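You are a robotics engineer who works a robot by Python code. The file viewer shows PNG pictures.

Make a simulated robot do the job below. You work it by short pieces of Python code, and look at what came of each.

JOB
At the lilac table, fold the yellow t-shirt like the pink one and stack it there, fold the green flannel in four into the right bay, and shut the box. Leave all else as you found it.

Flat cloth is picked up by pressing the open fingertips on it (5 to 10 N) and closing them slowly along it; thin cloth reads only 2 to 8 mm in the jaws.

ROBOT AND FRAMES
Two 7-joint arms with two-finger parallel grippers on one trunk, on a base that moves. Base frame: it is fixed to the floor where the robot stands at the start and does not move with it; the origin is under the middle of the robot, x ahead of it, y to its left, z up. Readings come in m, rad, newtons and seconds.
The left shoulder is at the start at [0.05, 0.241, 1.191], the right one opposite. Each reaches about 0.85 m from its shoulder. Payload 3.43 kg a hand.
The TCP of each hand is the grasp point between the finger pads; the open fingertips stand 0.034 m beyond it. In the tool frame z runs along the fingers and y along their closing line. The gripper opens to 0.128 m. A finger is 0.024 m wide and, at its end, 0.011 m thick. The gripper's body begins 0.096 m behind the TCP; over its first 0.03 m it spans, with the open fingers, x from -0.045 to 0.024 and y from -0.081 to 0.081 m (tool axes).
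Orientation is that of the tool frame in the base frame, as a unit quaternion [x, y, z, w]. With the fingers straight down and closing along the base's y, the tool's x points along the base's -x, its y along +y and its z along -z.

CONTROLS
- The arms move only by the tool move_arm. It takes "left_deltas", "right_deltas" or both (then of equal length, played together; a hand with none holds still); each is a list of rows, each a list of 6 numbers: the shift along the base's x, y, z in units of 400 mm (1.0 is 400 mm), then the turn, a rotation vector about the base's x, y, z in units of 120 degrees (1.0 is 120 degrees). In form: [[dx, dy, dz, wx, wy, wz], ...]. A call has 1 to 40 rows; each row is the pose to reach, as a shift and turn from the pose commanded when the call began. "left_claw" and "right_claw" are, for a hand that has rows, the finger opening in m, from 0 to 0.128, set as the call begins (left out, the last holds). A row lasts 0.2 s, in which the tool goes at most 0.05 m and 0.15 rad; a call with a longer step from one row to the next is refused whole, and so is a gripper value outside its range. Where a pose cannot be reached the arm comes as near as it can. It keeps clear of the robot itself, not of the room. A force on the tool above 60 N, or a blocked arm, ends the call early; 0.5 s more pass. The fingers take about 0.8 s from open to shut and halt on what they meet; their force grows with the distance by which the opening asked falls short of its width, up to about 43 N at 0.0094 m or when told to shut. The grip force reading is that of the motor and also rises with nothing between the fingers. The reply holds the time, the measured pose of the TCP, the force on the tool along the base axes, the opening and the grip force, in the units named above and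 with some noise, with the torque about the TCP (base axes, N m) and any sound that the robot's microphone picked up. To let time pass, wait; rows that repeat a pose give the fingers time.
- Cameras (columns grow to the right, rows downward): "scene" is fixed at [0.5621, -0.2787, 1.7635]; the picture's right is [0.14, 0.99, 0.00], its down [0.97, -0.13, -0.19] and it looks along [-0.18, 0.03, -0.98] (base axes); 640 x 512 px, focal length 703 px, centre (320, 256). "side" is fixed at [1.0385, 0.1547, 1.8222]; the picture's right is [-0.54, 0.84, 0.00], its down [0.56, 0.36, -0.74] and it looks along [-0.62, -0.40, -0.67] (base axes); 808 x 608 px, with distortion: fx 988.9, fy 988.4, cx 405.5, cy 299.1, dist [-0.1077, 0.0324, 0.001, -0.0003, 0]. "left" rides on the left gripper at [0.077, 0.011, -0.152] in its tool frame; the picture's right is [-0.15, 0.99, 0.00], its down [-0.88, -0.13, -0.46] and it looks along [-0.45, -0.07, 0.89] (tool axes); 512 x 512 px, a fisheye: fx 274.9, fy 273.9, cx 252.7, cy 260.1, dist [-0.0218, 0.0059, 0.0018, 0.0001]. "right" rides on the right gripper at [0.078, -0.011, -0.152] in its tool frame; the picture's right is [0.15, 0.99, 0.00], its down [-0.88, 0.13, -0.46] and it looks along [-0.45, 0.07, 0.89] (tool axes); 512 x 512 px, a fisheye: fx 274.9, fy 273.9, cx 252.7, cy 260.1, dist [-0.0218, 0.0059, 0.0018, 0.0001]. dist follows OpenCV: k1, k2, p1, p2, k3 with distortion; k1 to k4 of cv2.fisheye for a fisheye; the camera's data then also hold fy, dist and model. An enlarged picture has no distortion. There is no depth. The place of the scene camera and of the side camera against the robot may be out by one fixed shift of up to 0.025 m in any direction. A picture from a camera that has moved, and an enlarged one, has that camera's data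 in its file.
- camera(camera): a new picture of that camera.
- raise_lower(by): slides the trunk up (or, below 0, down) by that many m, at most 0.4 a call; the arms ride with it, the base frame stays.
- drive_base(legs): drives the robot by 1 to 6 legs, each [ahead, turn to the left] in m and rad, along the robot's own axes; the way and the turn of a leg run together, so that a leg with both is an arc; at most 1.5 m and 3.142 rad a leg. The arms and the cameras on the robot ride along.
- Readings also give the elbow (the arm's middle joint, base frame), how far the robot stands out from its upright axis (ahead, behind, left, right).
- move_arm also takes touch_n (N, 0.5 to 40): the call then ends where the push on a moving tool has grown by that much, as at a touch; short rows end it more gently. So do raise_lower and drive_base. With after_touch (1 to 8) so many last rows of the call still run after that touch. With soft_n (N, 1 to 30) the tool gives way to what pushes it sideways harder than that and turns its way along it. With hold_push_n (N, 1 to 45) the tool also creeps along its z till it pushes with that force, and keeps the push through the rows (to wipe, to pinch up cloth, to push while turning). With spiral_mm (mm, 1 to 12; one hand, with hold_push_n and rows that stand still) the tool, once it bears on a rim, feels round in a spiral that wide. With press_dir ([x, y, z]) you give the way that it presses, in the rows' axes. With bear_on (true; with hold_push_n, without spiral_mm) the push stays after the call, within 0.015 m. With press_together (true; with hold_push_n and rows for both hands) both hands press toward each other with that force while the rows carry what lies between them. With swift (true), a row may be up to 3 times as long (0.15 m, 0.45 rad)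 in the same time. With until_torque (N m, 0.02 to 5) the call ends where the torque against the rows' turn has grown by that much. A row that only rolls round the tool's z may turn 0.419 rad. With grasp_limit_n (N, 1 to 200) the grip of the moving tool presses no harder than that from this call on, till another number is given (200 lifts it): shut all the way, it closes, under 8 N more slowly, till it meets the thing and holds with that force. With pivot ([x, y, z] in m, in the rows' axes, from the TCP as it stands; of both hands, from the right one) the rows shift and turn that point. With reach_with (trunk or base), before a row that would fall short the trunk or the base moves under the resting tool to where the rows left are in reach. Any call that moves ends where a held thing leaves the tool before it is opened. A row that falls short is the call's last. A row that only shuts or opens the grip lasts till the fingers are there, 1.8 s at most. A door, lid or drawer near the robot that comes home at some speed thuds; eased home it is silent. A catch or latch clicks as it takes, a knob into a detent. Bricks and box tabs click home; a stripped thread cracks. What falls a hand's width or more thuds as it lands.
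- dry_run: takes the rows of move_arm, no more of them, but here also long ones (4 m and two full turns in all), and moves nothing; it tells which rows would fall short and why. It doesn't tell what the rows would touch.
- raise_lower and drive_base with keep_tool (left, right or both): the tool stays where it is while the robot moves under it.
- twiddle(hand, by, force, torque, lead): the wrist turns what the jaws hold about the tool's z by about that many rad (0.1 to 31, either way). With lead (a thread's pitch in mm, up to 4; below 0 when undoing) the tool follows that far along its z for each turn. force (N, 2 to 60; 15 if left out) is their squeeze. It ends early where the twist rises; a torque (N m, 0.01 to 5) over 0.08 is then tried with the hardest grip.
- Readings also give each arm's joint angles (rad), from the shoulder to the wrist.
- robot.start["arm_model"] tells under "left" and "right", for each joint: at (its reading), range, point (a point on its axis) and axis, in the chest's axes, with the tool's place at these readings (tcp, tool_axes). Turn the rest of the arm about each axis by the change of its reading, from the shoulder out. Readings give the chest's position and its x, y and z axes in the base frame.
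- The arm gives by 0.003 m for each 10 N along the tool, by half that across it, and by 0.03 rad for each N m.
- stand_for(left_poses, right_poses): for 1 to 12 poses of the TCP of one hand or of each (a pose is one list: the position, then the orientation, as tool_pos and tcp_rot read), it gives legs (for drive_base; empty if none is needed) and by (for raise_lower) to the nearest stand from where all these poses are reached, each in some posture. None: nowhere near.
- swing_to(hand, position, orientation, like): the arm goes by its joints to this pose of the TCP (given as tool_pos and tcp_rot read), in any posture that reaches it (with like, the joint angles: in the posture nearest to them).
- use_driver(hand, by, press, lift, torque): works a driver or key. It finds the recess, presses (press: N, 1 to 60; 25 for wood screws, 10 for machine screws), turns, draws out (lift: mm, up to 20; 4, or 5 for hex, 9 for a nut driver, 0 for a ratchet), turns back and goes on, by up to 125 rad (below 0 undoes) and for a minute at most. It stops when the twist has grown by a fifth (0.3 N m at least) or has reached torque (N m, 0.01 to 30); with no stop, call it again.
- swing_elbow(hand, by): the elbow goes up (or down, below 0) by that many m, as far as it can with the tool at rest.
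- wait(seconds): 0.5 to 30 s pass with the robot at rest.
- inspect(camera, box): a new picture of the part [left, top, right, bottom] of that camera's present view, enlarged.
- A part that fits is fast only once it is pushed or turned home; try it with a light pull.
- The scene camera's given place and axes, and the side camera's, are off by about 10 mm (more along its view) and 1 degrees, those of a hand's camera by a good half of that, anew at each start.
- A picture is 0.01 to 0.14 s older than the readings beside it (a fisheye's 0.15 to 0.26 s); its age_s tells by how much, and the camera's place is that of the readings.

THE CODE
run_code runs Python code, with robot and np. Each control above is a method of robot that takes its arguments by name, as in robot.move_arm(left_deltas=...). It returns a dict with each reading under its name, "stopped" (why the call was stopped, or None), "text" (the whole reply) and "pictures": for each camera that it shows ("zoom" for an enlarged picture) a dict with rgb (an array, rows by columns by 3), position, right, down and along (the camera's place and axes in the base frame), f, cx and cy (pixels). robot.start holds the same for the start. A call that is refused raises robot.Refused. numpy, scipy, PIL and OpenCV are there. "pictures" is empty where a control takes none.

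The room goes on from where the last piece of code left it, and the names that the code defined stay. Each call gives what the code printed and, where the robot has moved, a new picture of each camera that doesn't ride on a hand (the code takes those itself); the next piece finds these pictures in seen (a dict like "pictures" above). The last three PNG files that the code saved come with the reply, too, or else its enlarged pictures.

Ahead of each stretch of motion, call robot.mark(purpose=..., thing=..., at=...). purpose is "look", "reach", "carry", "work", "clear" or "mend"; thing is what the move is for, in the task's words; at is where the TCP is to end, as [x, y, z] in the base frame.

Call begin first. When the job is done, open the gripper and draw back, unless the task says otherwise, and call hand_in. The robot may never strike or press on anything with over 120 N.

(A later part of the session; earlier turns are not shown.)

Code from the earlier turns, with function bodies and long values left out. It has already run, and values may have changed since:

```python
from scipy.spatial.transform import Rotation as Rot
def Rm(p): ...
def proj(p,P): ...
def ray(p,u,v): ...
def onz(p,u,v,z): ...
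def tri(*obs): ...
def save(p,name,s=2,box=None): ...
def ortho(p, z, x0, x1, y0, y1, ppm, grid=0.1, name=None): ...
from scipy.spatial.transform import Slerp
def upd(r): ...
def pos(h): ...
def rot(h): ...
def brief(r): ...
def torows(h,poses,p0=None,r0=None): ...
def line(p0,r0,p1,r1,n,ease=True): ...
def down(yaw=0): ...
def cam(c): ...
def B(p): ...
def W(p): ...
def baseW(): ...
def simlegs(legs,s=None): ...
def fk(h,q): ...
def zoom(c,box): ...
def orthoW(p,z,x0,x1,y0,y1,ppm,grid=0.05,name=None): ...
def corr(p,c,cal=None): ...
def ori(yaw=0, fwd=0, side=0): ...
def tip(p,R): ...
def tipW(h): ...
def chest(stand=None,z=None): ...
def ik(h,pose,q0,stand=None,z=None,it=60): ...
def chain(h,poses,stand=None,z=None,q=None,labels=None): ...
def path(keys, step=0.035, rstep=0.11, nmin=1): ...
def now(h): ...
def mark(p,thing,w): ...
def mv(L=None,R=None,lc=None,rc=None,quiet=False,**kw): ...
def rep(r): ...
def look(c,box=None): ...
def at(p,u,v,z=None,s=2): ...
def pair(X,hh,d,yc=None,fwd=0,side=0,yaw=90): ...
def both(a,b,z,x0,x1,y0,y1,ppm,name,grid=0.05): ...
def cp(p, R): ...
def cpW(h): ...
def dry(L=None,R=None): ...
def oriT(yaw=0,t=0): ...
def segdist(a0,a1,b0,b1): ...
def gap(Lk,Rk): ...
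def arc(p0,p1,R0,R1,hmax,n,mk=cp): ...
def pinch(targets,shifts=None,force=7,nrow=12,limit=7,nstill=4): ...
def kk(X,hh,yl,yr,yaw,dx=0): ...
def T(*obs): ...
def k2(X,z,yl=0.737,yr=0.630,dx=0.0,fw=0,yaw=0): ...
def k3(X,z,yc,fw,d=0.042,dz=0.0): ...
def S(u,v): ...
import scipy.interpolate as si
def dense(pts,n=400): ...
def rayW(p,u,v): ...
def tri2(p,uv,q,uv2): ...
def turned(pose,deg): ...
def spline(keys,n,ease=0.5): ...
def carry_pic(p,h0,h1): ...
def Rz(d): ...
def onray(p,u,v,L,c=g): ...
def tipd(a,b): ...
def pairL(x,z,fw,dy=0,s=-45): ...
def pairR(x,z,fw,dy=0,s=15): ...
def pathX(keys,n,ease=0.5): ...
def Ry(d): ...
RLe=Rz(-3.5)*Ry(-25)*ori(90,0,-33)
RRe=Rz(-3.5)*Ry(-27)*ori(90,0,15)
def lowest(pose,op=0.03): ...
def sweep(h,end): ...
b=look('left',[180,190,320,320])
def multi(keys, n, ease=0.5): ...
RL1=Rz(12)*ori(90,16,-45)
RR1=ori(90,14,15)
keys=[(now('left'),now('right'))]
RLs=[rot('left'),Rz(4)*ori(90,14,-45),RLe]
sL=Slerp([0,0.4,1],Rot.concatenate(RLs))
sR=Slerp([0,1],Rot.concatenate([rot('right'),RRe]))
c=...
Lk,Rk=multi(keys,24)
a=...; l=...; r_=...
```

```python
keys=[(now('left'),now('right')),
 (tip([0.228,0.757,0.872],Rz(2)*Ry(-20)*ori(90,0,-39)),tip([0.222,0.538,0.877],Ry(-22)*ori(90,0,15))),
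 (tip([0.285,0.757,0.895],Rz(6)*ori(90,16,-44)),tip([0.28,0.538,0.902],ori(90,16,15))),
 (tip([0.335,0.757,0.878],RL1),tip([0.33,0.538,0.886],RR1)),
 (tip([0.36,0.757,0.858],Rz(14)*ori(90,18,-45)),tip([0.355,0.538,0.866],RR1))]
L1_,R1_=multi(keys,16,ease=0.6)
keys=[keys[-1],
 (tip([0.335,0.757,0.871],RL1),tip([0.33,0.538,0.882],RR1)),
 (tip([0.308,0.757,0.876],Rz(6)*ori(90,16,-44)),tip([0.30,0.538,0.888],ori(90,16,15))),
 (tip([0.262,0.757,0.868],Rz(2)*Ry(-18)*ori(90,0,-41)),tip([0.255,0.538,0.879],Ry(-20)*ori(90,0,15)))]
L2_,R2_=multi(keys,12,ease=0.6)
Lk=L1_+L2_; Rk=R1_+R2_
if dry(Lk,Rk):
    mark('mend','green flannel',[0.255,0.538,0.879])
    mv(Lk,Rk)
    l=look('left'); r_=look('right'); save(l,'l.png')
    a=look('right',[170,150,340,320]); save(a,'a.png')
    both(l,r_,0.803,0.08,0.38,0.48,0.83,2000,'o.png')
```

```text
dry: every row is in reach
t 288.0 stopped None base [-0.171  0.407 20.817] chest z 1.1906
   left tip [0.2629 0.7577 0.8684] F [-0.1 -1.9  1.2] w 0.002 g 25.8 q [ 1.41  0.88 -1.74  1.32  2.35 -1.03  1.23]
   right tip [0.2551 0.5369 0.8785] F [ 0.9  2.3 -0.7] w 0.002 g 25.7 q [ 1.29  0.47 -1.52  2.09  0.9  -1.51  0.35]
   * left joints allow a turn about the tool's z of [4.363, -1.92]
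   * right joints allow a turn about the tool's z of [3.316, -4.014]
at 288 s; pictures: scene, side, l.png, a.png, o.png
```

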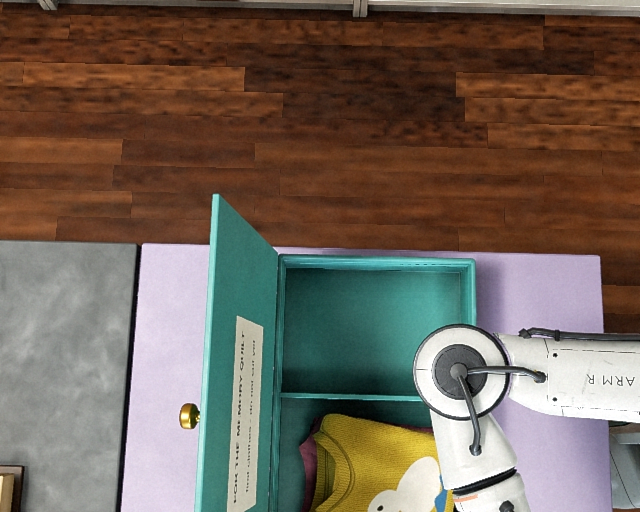

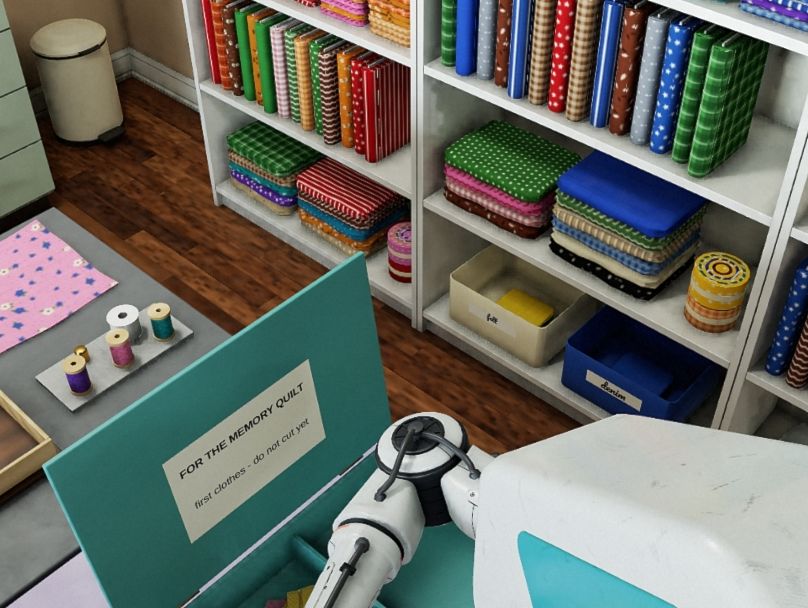

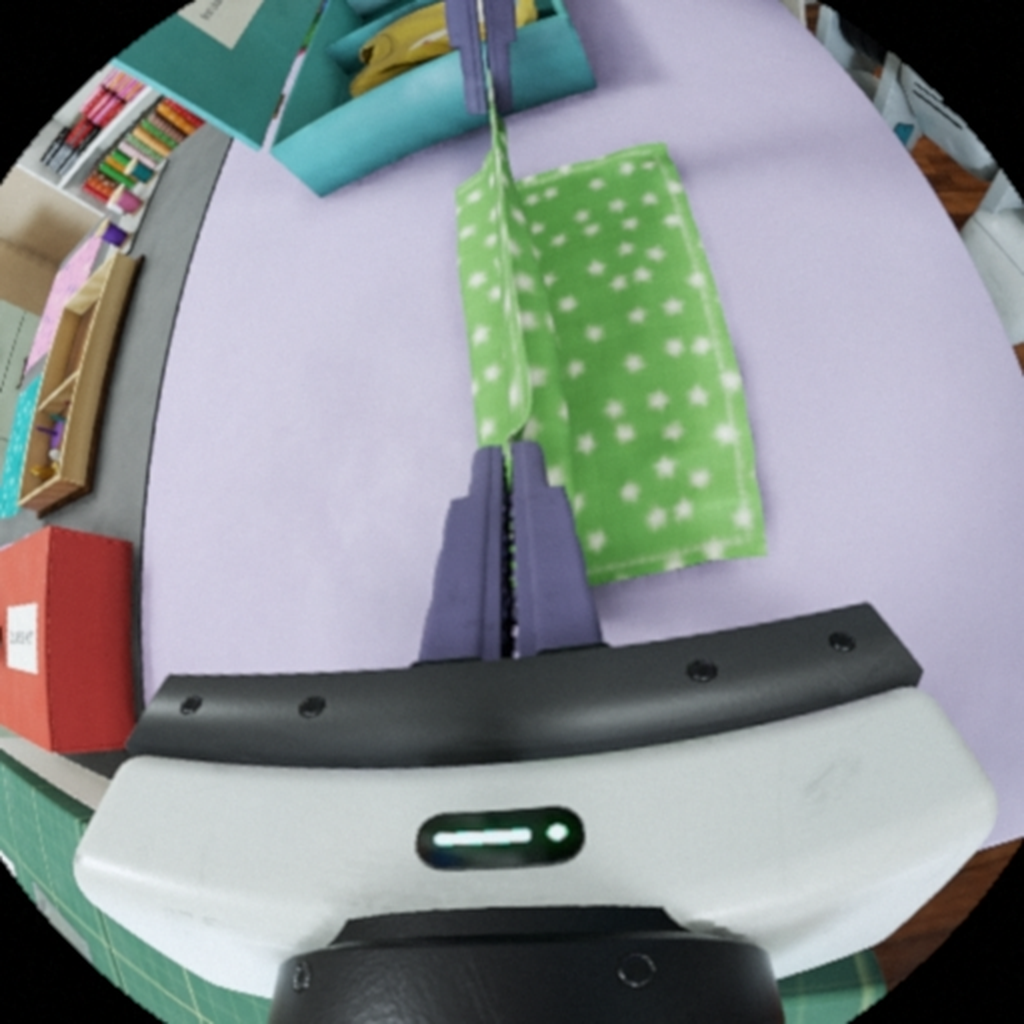

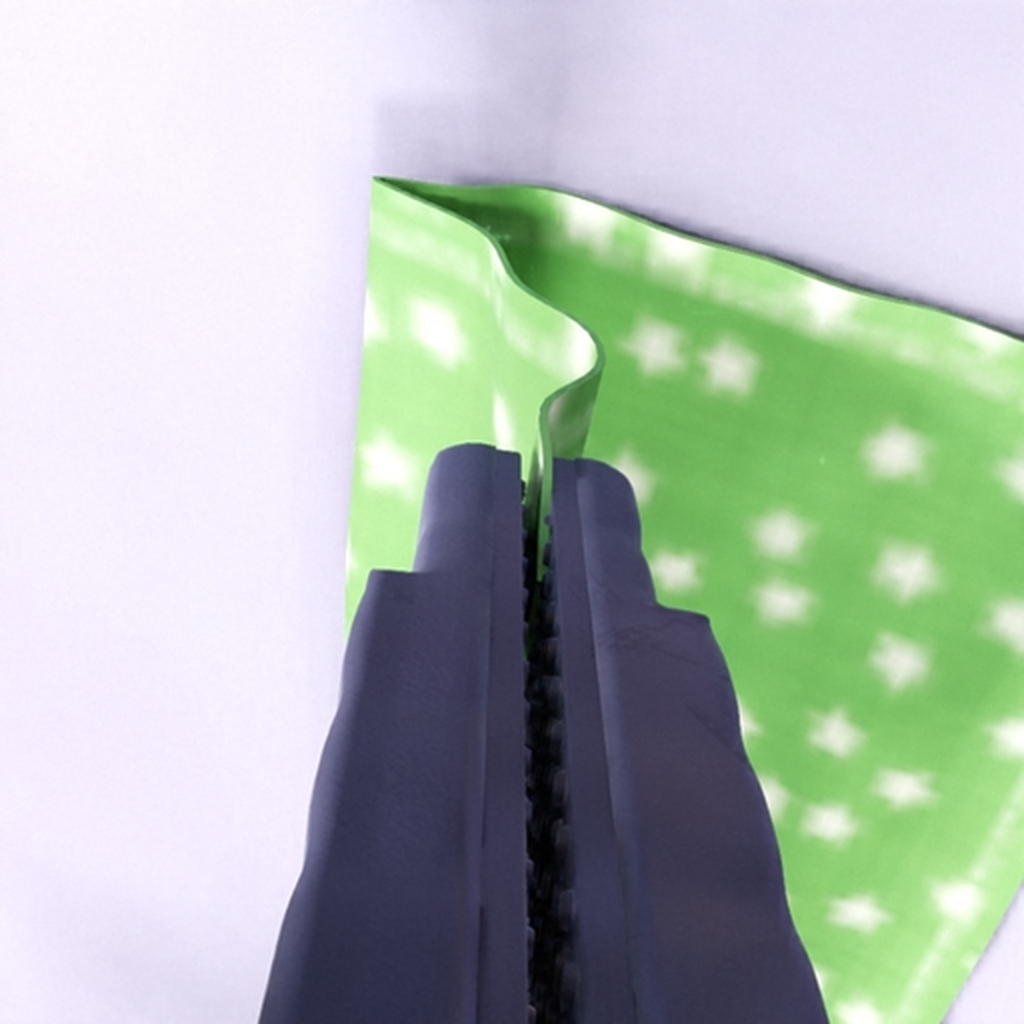

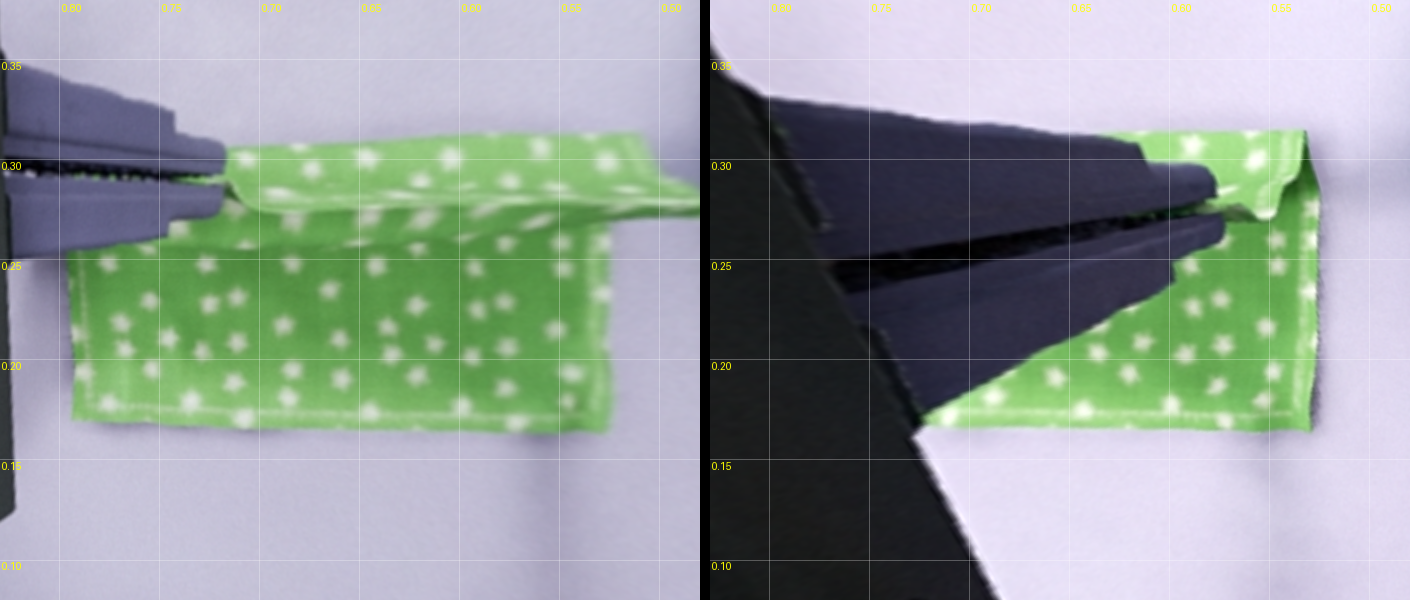

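```python
keys=[(now('left'),now('right')),
 (tip([0.232,0.757,0.861],Ry(-21)*ori(90,0,-38)),tip([0.224,0.537,0.875],Ry(-24)*ori(90,0,15))),
 (tip([0.206,0.758,0.845],Rz(-2)*Ry(-24)*ori(90,0,-35)),tip([0.200,0.538,0.852],Rz(-2)*Ry(-27)*ori(90,0,15))),
 (tip([0.193,0.759,0.827],RLe),tip([0.188,0.538,0.827],Rz(-2)*Ry(-30)*ori(90,0,15)))]
Lk,Rk=multi(keys,14,ease=0.6)
print(lowest(Lk[-1]),lowest(Rk[-1]))
if dry(Lk,Rk):
    mark('work','green flannel',[0.188,0.538,0.827])
    mv(Lk,Rk)
    l=look('left'); r_=look('right'); save(l,'l.png')
    a=look('right',[170,150,340,320]); save(a,'a.png')
    both(l,r_,0.803,0.08,0.38,0.48,0.83,2000,'o.png')
```

```text
(np.float64(0.861), np.float64(0.81)) (np.float64(0.88), np.float64(0.811))
dry: every row is in reach
t 291.1 stopped None base [-0.171  0.407 20.817] chest z 1.1897
   left tip [0.1926 0.7592 0.8266] F [ 1.1 -2.1  1.4] w 0.002 g 25.6 q [ 1.36  1.12 -1.81  1.68  2.17 -0.78  1.17]
   right tip [0.1885 0.5384 0.8272] F [1.4 3.6 1. ] w 0.002 g 26.2 q [ 1.17  0.27 -1.77  2.18  0.52 -1.71  0.68]
   * left joints allow a turn about the tool's z of [4.189, -2.269]
   * right joints allow a turn about the tool's z of [3.316, -3.491]
at 291 s; pictures: scene, side, l.png, a.png, o.png
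```

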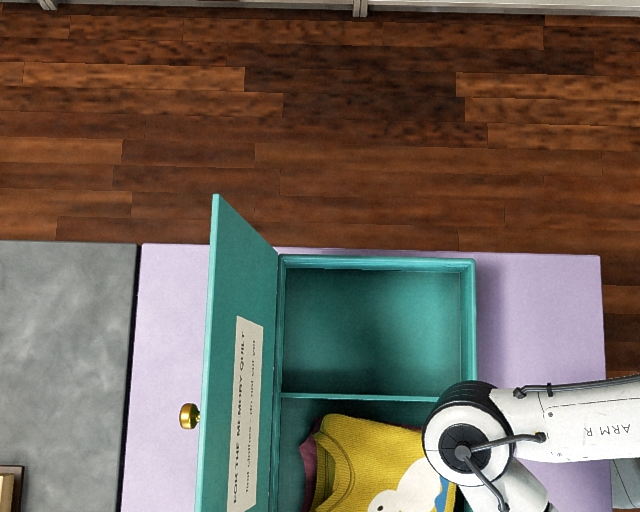

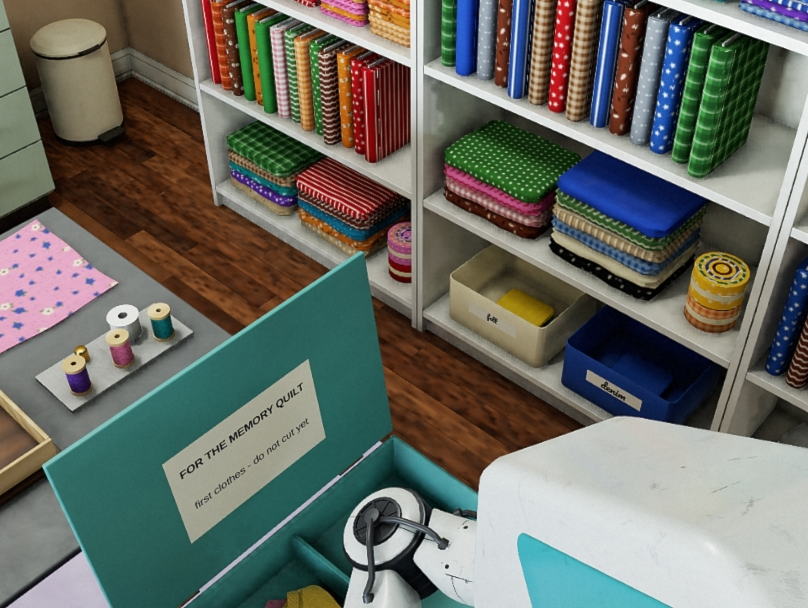

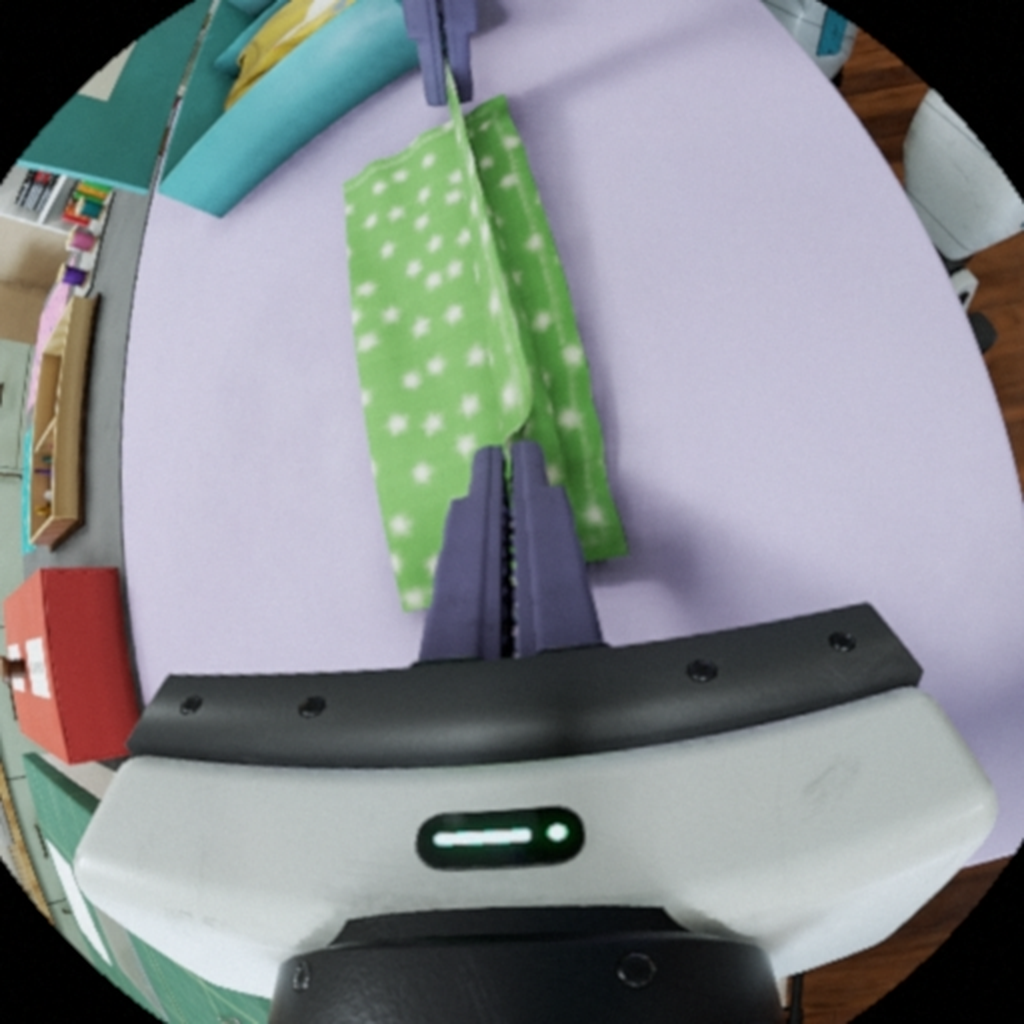

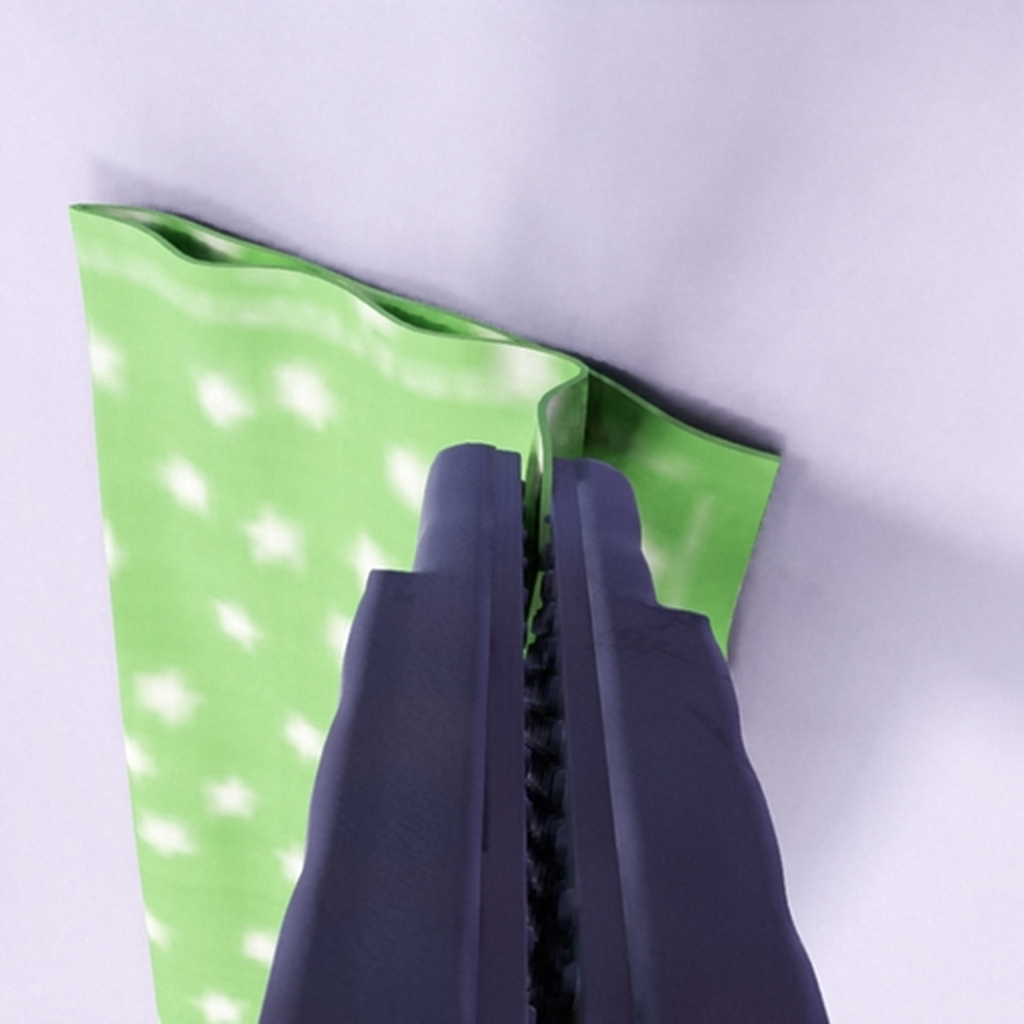

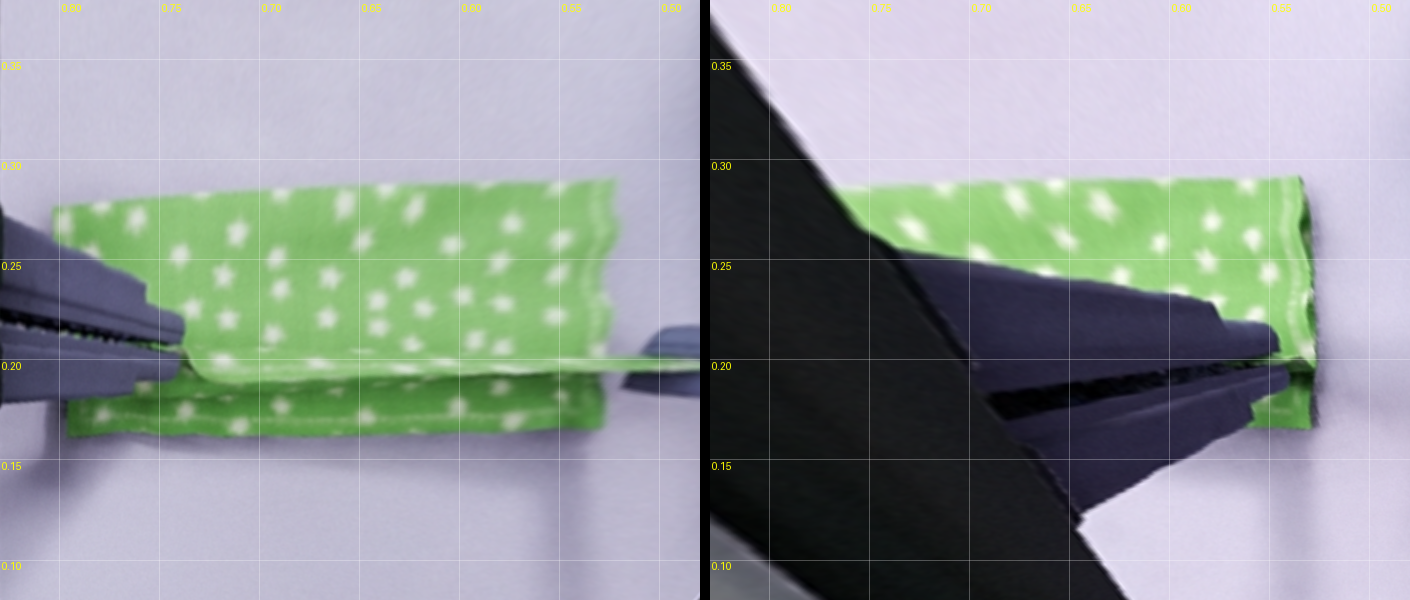

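```python
keys=[(now('left'),now('right')),
 (tip([0.24,0.757,0.866],Rz(2)*Ry(-20)*ori(90,0,-39)),tip([0.235,0.538,0.872],Ry(-22)*ori(90,0,15))),
 (tip([0.295,0.757,0.884],Rz(6)*ori(90,16,-44)),tip([0.29,0.538,0.895],ori(90,16,15))),
 (tip([0.352,0.757,0.855],Rz(14)*ori(90,18,-45)),tip([0.345,0.538,0.87],RR1))]
L1_,R1_=multi(keys,14,ease=0.6)
keys=[keys[-1],
 (tip([0.305,0.757,0.867],Rz(6)*ori(90,16,-44)),tip([0.30,0.538,0.886],ori(90,16,15))),
 (tip([0.265,0.758,0.853],Rz(2)*Ry(-20)*ori(90,0,-42)),tip([0.255,0.538,0.872],Ry(-24)*ori(90,0,15))),
 (tip([0.232,0.759,0.823],Ry(-25)*ori(90,0,-38)),tip([0.206,0.538,0.823],Ry(-33)*ori(90,0,15)))]
L2_,R2_=multi(keys,20,ease=0.6)
Lk=L1_+L2_; Rk=R1_+R2_
print(lowest(Lk[-1]),lowest(Rk[-1]))
if dry(Lk,Rk):
    mark('mend','green flannel',[0.206,0.538,0.823])
    mv(Lk,Rk)
    l=look('left'); r_=look('right'); save(l,'l.png')
    a=look('right',[170,150,340,320]); save(a,'a.png')
    both(l,r_,0.803,0.08,0.38,0.48,0.83,2000,'o.png')
```

```text
(np.float64(0.848), np.float64(0.805)) (np.float64(0.869), np.float64(0.806))
dry: every row is in reach
t 298.4 stopped None base [-0.171  0.407 20.817] chest z 1.1907
   left tip [0.2314 0.7584 0.8224] F [ 0.2 -2.6  2.2] w 0.002 g 25.9 q [ 1.28  1.   -1.72  1.48  2.28 -0.83  1.1 ]
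   right tip [0.2058 0.5388 0.8235] F [ 1.7  2.3 -0.2] w 0.002 g 26.3 q [ 1.17  0.3  -1.79  2.16  0.46 -1.67  0.61]
   * left joints allow a turn about the tool's z of [4.189, -2.269]
   * right joints allow a turn about the tool's z of [3.316, -3.316]
at 298 s; pictures: scene, side, l.png, a.png, o.png
```

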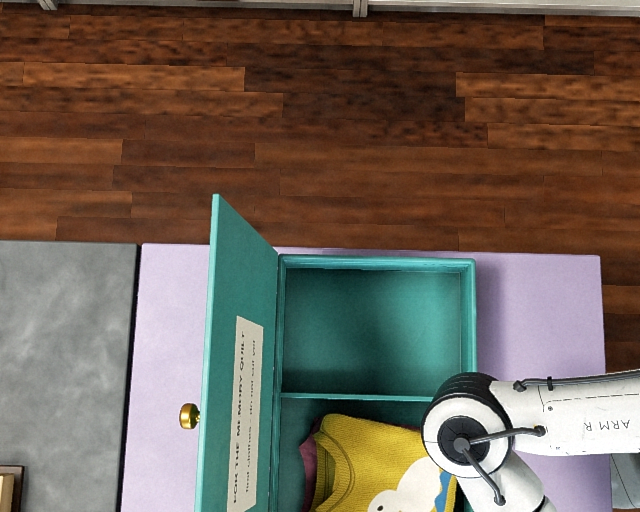

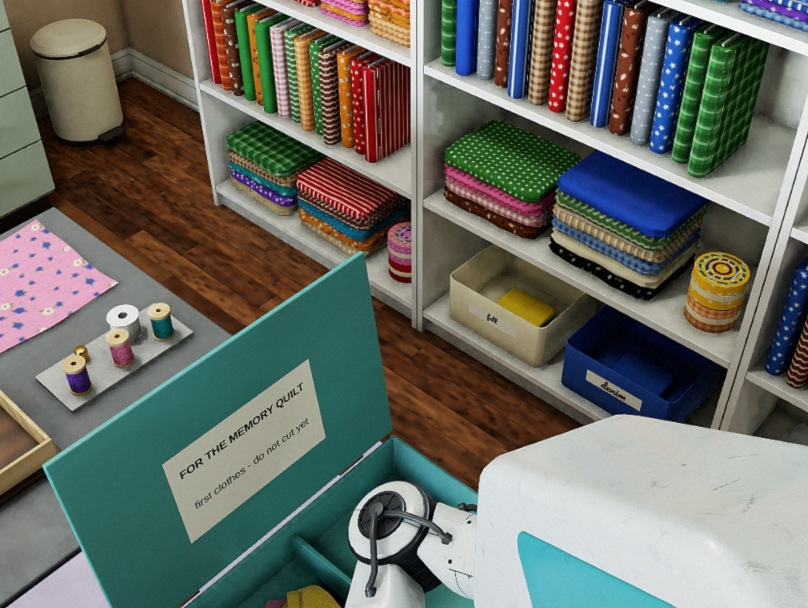

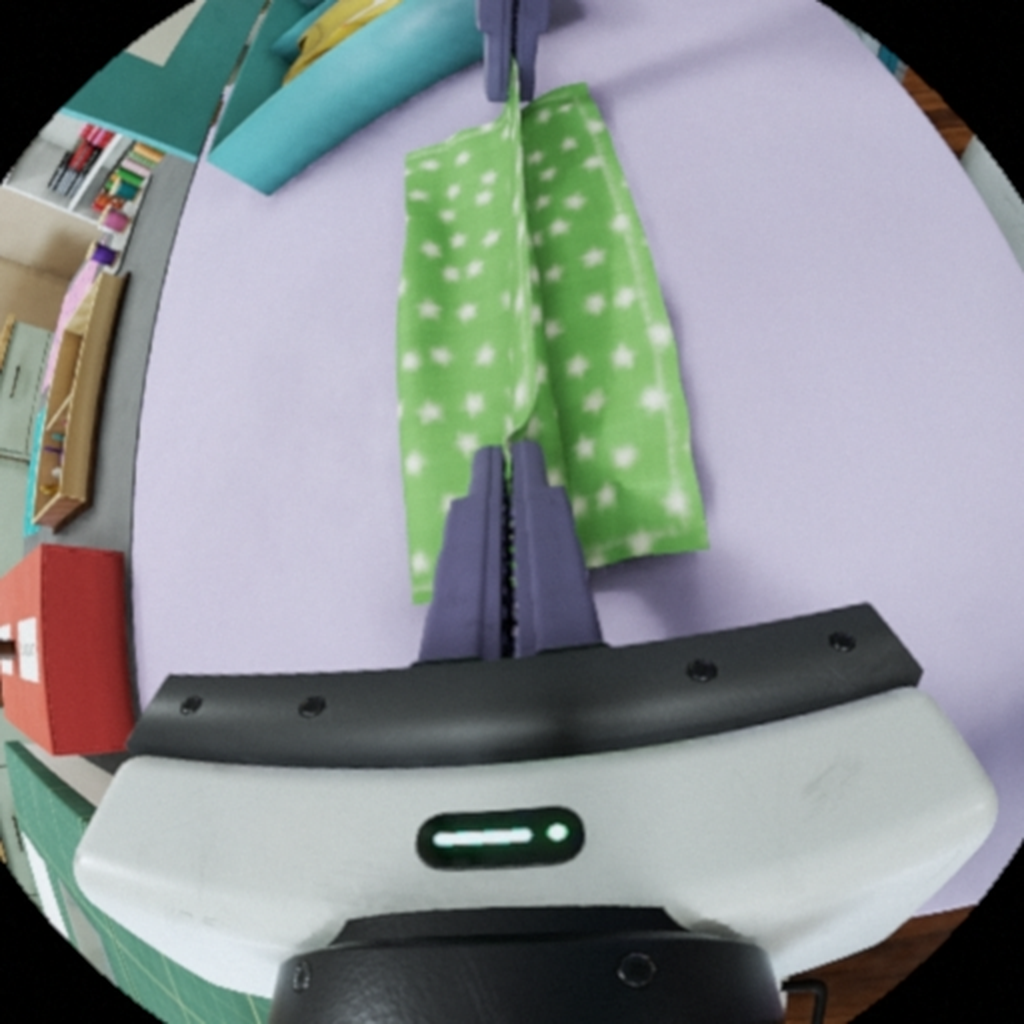

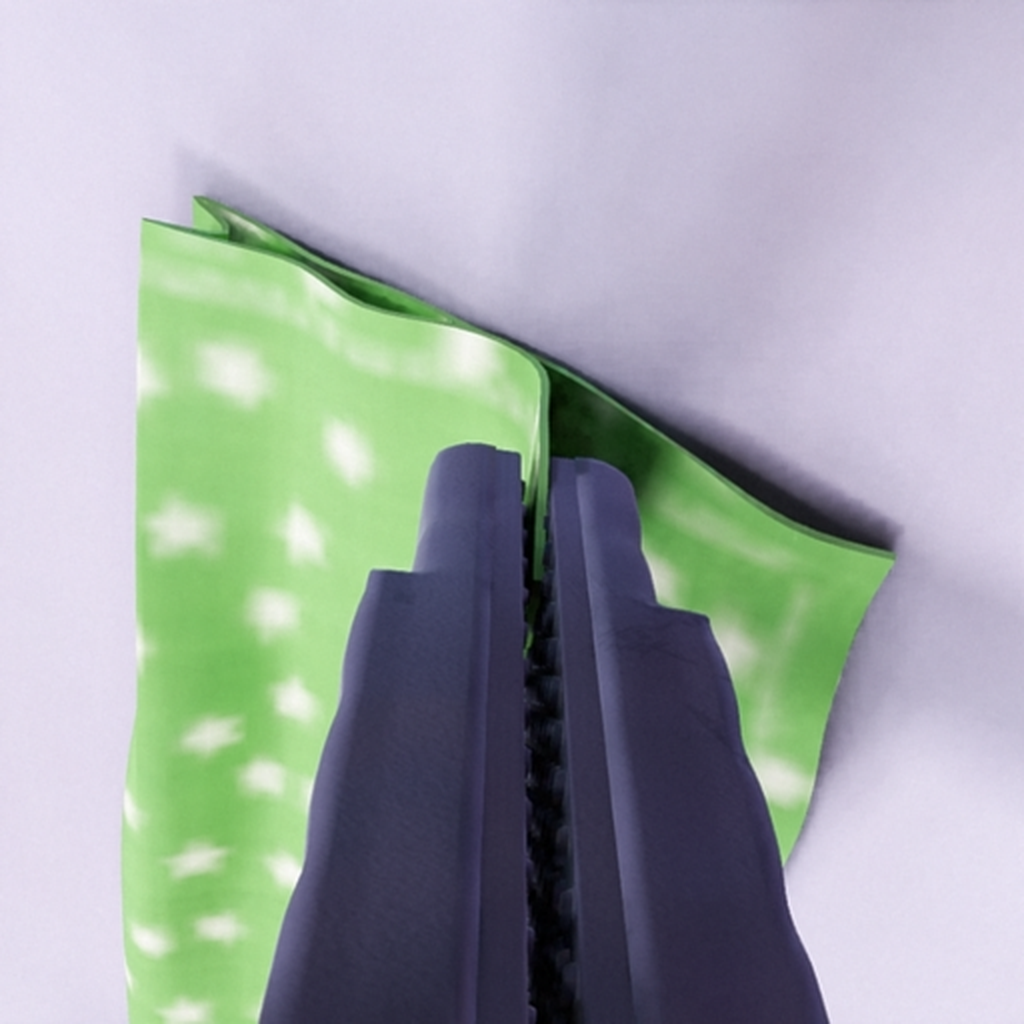

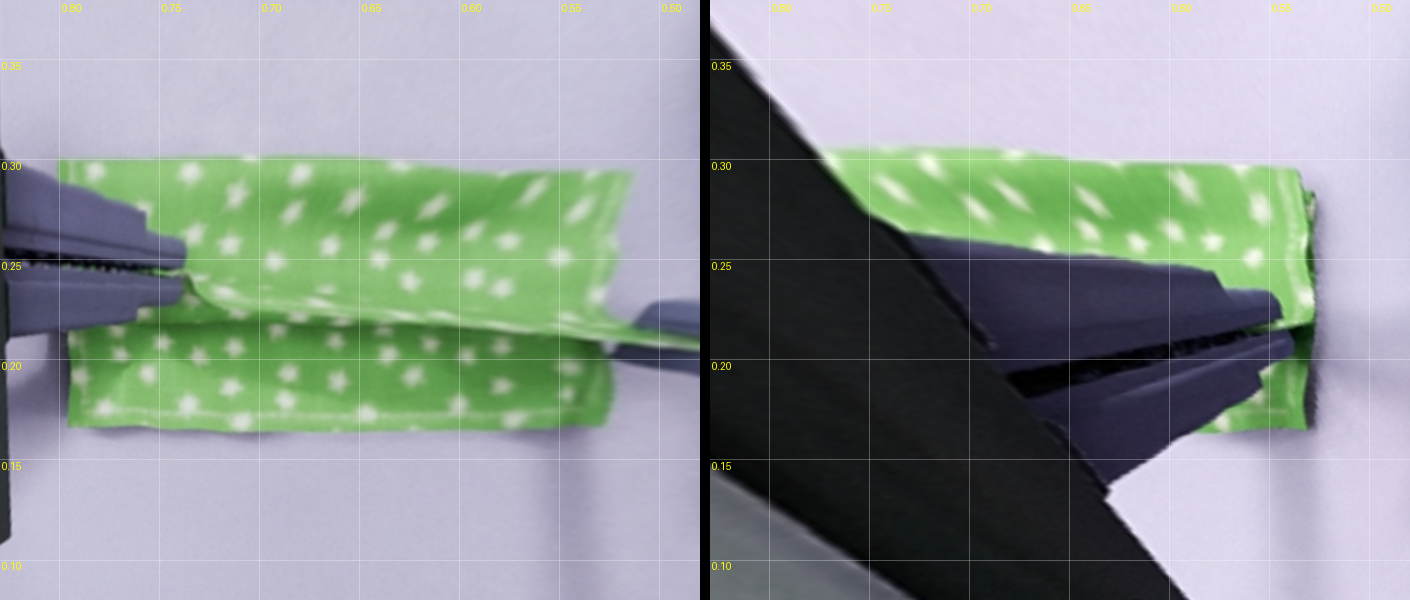

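```python
k0=(now('left'),now('right'))
k1=(tip([0.226,0.759,0.828],Ry(-23)*ori(90,0,-38)),tip([0.202,0.538,0.829],Ry(-30)*ori(90,0,15)))
k2=(tip([0.185,0.759,0.834],Ry(-15)*ori(90,0,-36)),tip([0.175,0.538,0.833],Ry(-20)*ori(90,0,15)))
k3=(tip([0.148,0.762,0.838],Ry(-10)*ori(90,0,-34)),tip([0.146,0.538,0.836],Ry(-10)*ori(90,0,15)))
k4=(tip([0.135,0.785,0.885],Ry(-6)*ori(90,0,-30)),tip([0.145,0.545,0.885],Ry(-5)*ori(84,0,13)))
La,Ra=multi([k0,k1],4,ease=0); Lb,Rb=multi([k1,k2,k3,k4],14,ease=0.4)
Lk=La+Lb; Rk=Ra+Rb
print([lowest(p,0.04) for p in Lk[::4]],[lowest(p,0.04) for p in Rk[::4]])
if dry(Lk,Rk):
    mark('clear','green flannel',[0.145,0.545,0.885])
    mv(Lk,Rk,lc=0.036,rc=0.036)
    l=look('left'); r_=look('right'); save(l,'l.png'); save(r_,'r.png')
    both(l,r_,0.805,0.08,0.38,0.48,0.83,2000,'o.png')
```

```text
[(np.float64(0.85), np.float64(0.804)), (np.float64(0.862), np.float64(0.811)), (np.float64(0.885), np.float64(0.82)), (np.float64(0.909), np.float64(0.83)), (np.float64(0.954), np.float64(0.867))] [(np.float64(0.873), np.float64(0.806)), (np.float64(0.887), np.float64(0.812)), (np.float64(0.912), np.float64(0.82)), (np.float64(0.942), np.float64(0.832)), (np.float64(0.989), np.float64(0.871))]
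dry: every row is in reach
t 302.7 stopped None base [-0.171  0.407 20.817] chest z 1.1883
   left tip [0.136  0.7873 0.8853] F [0.6 1.4 2. ] w 0.0359 g 0.1 q [ 1.64  1.17 -1.88  1.74  2.09 -1.17  1.57]
   right tip [0.1447 0.5433 0.8843] F [ 0.4 -1.3 -2.2] w 0.0359 g 0.0 q [ 1.22  0.35 -1.4   2.14  1.12 -1.63  0.6 ]
   * left joints allow a turn about the tool's z of [4.538, -1.396]
   * right joints allow a turn about the tool's z of [2.618, -3.665]
at 303 s; pictures: scene, side, l.png, r.png, o.png
```

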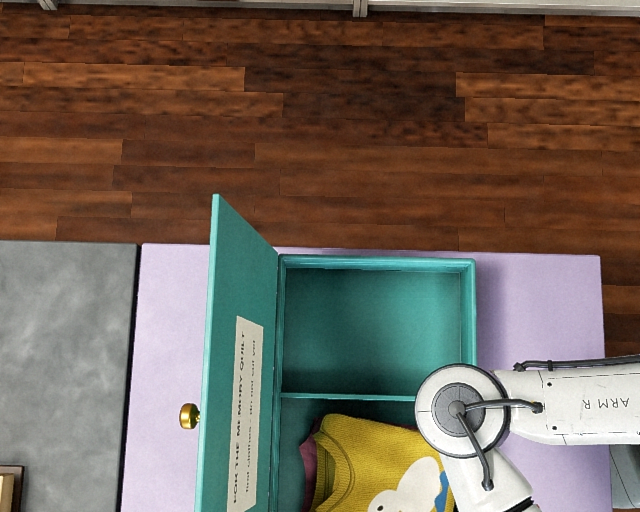

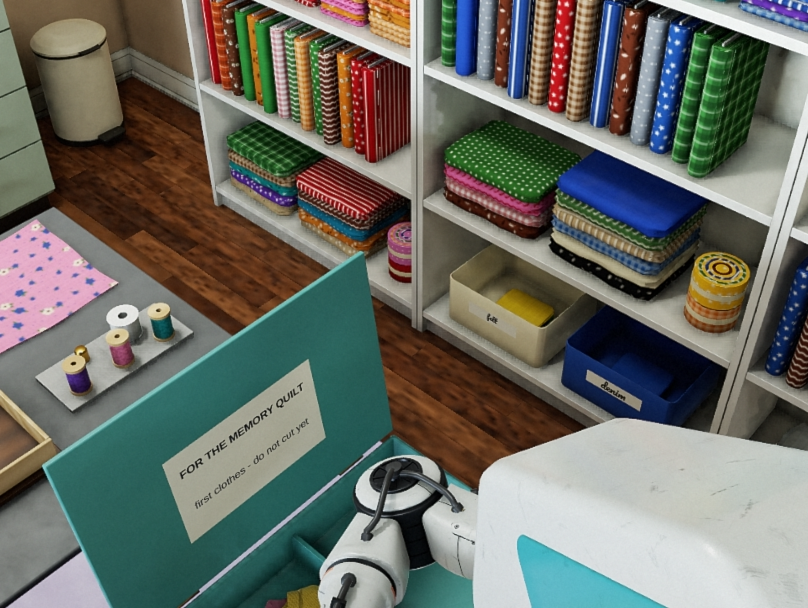

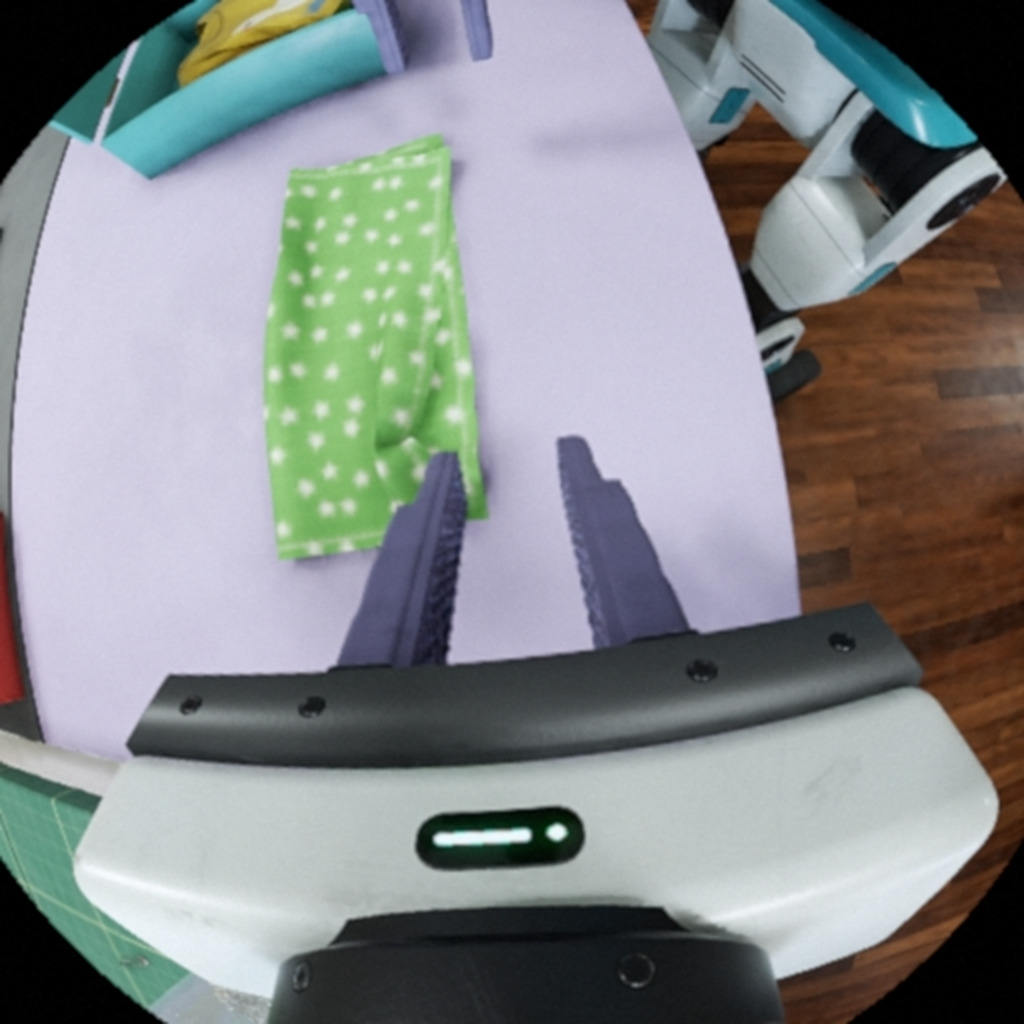

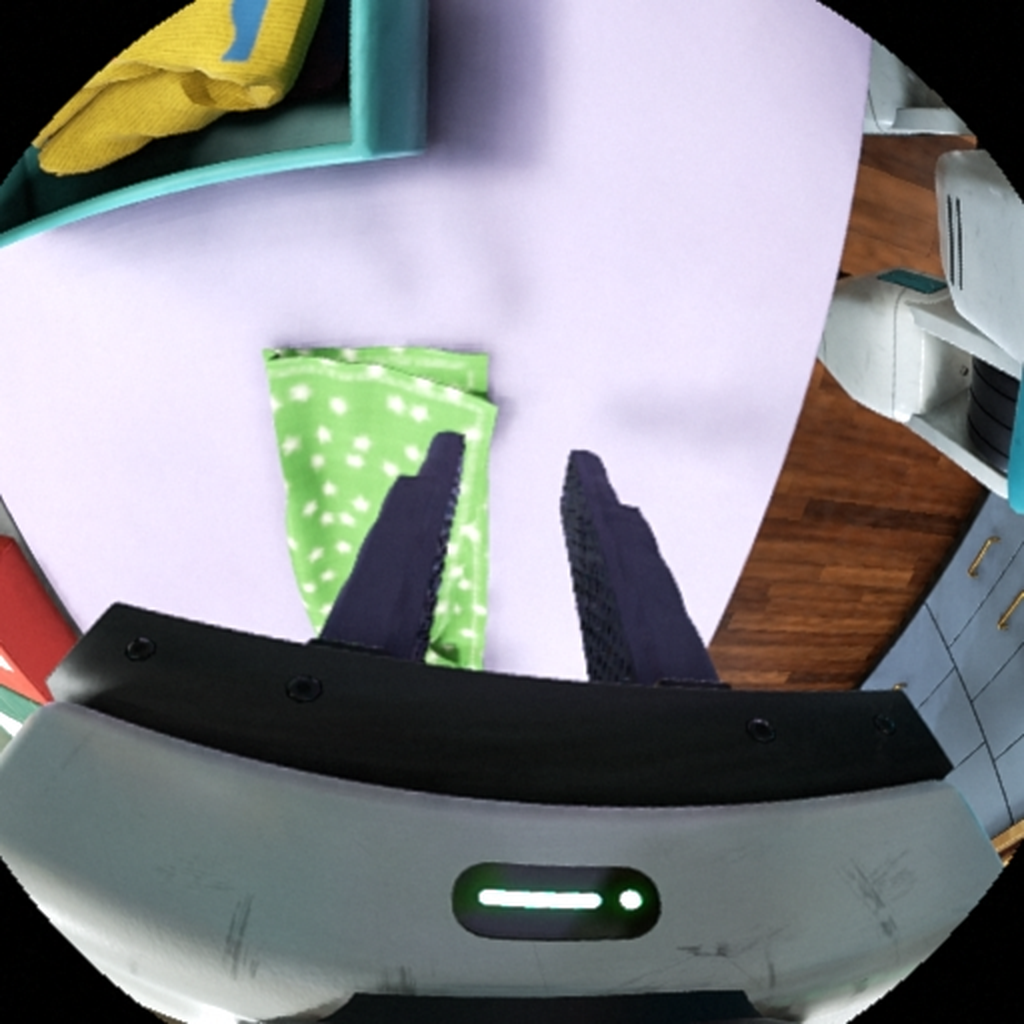

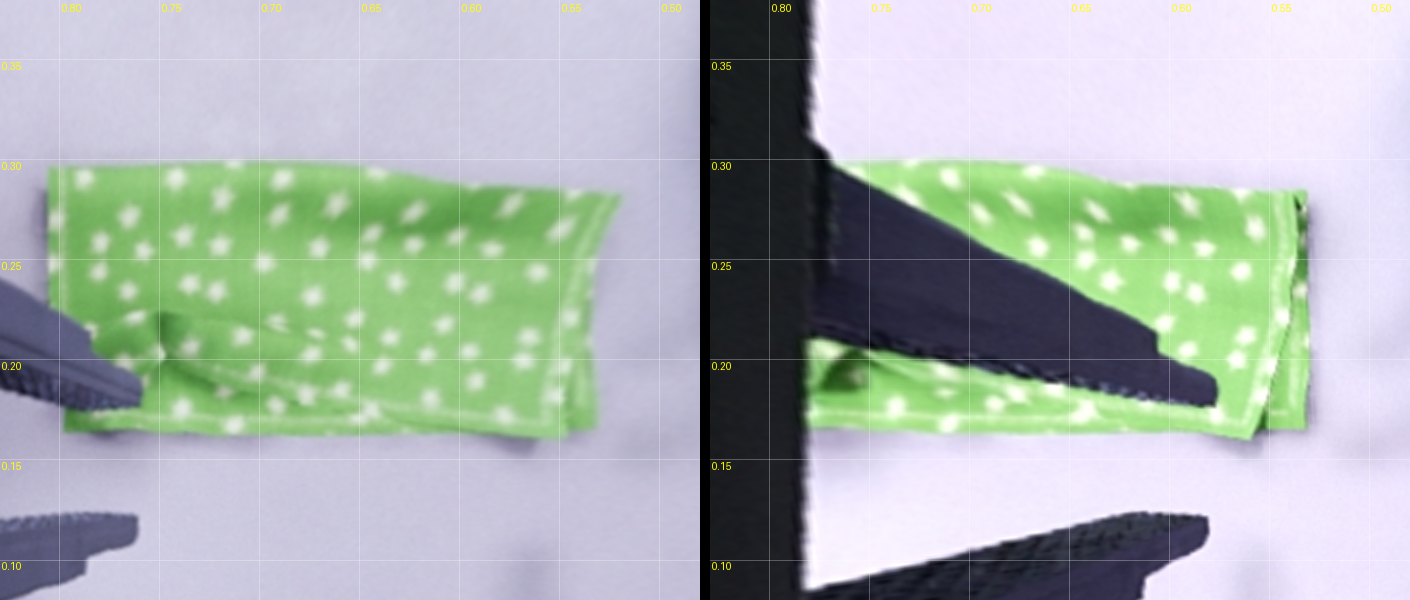

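```python
b=look('left',[165,185,255,285]); save(b,'b.png')
a=look('right',[180,295,260,345]); save(a,'a.png')
```

```text
at 303 s; pictures: b.png, a.png
```

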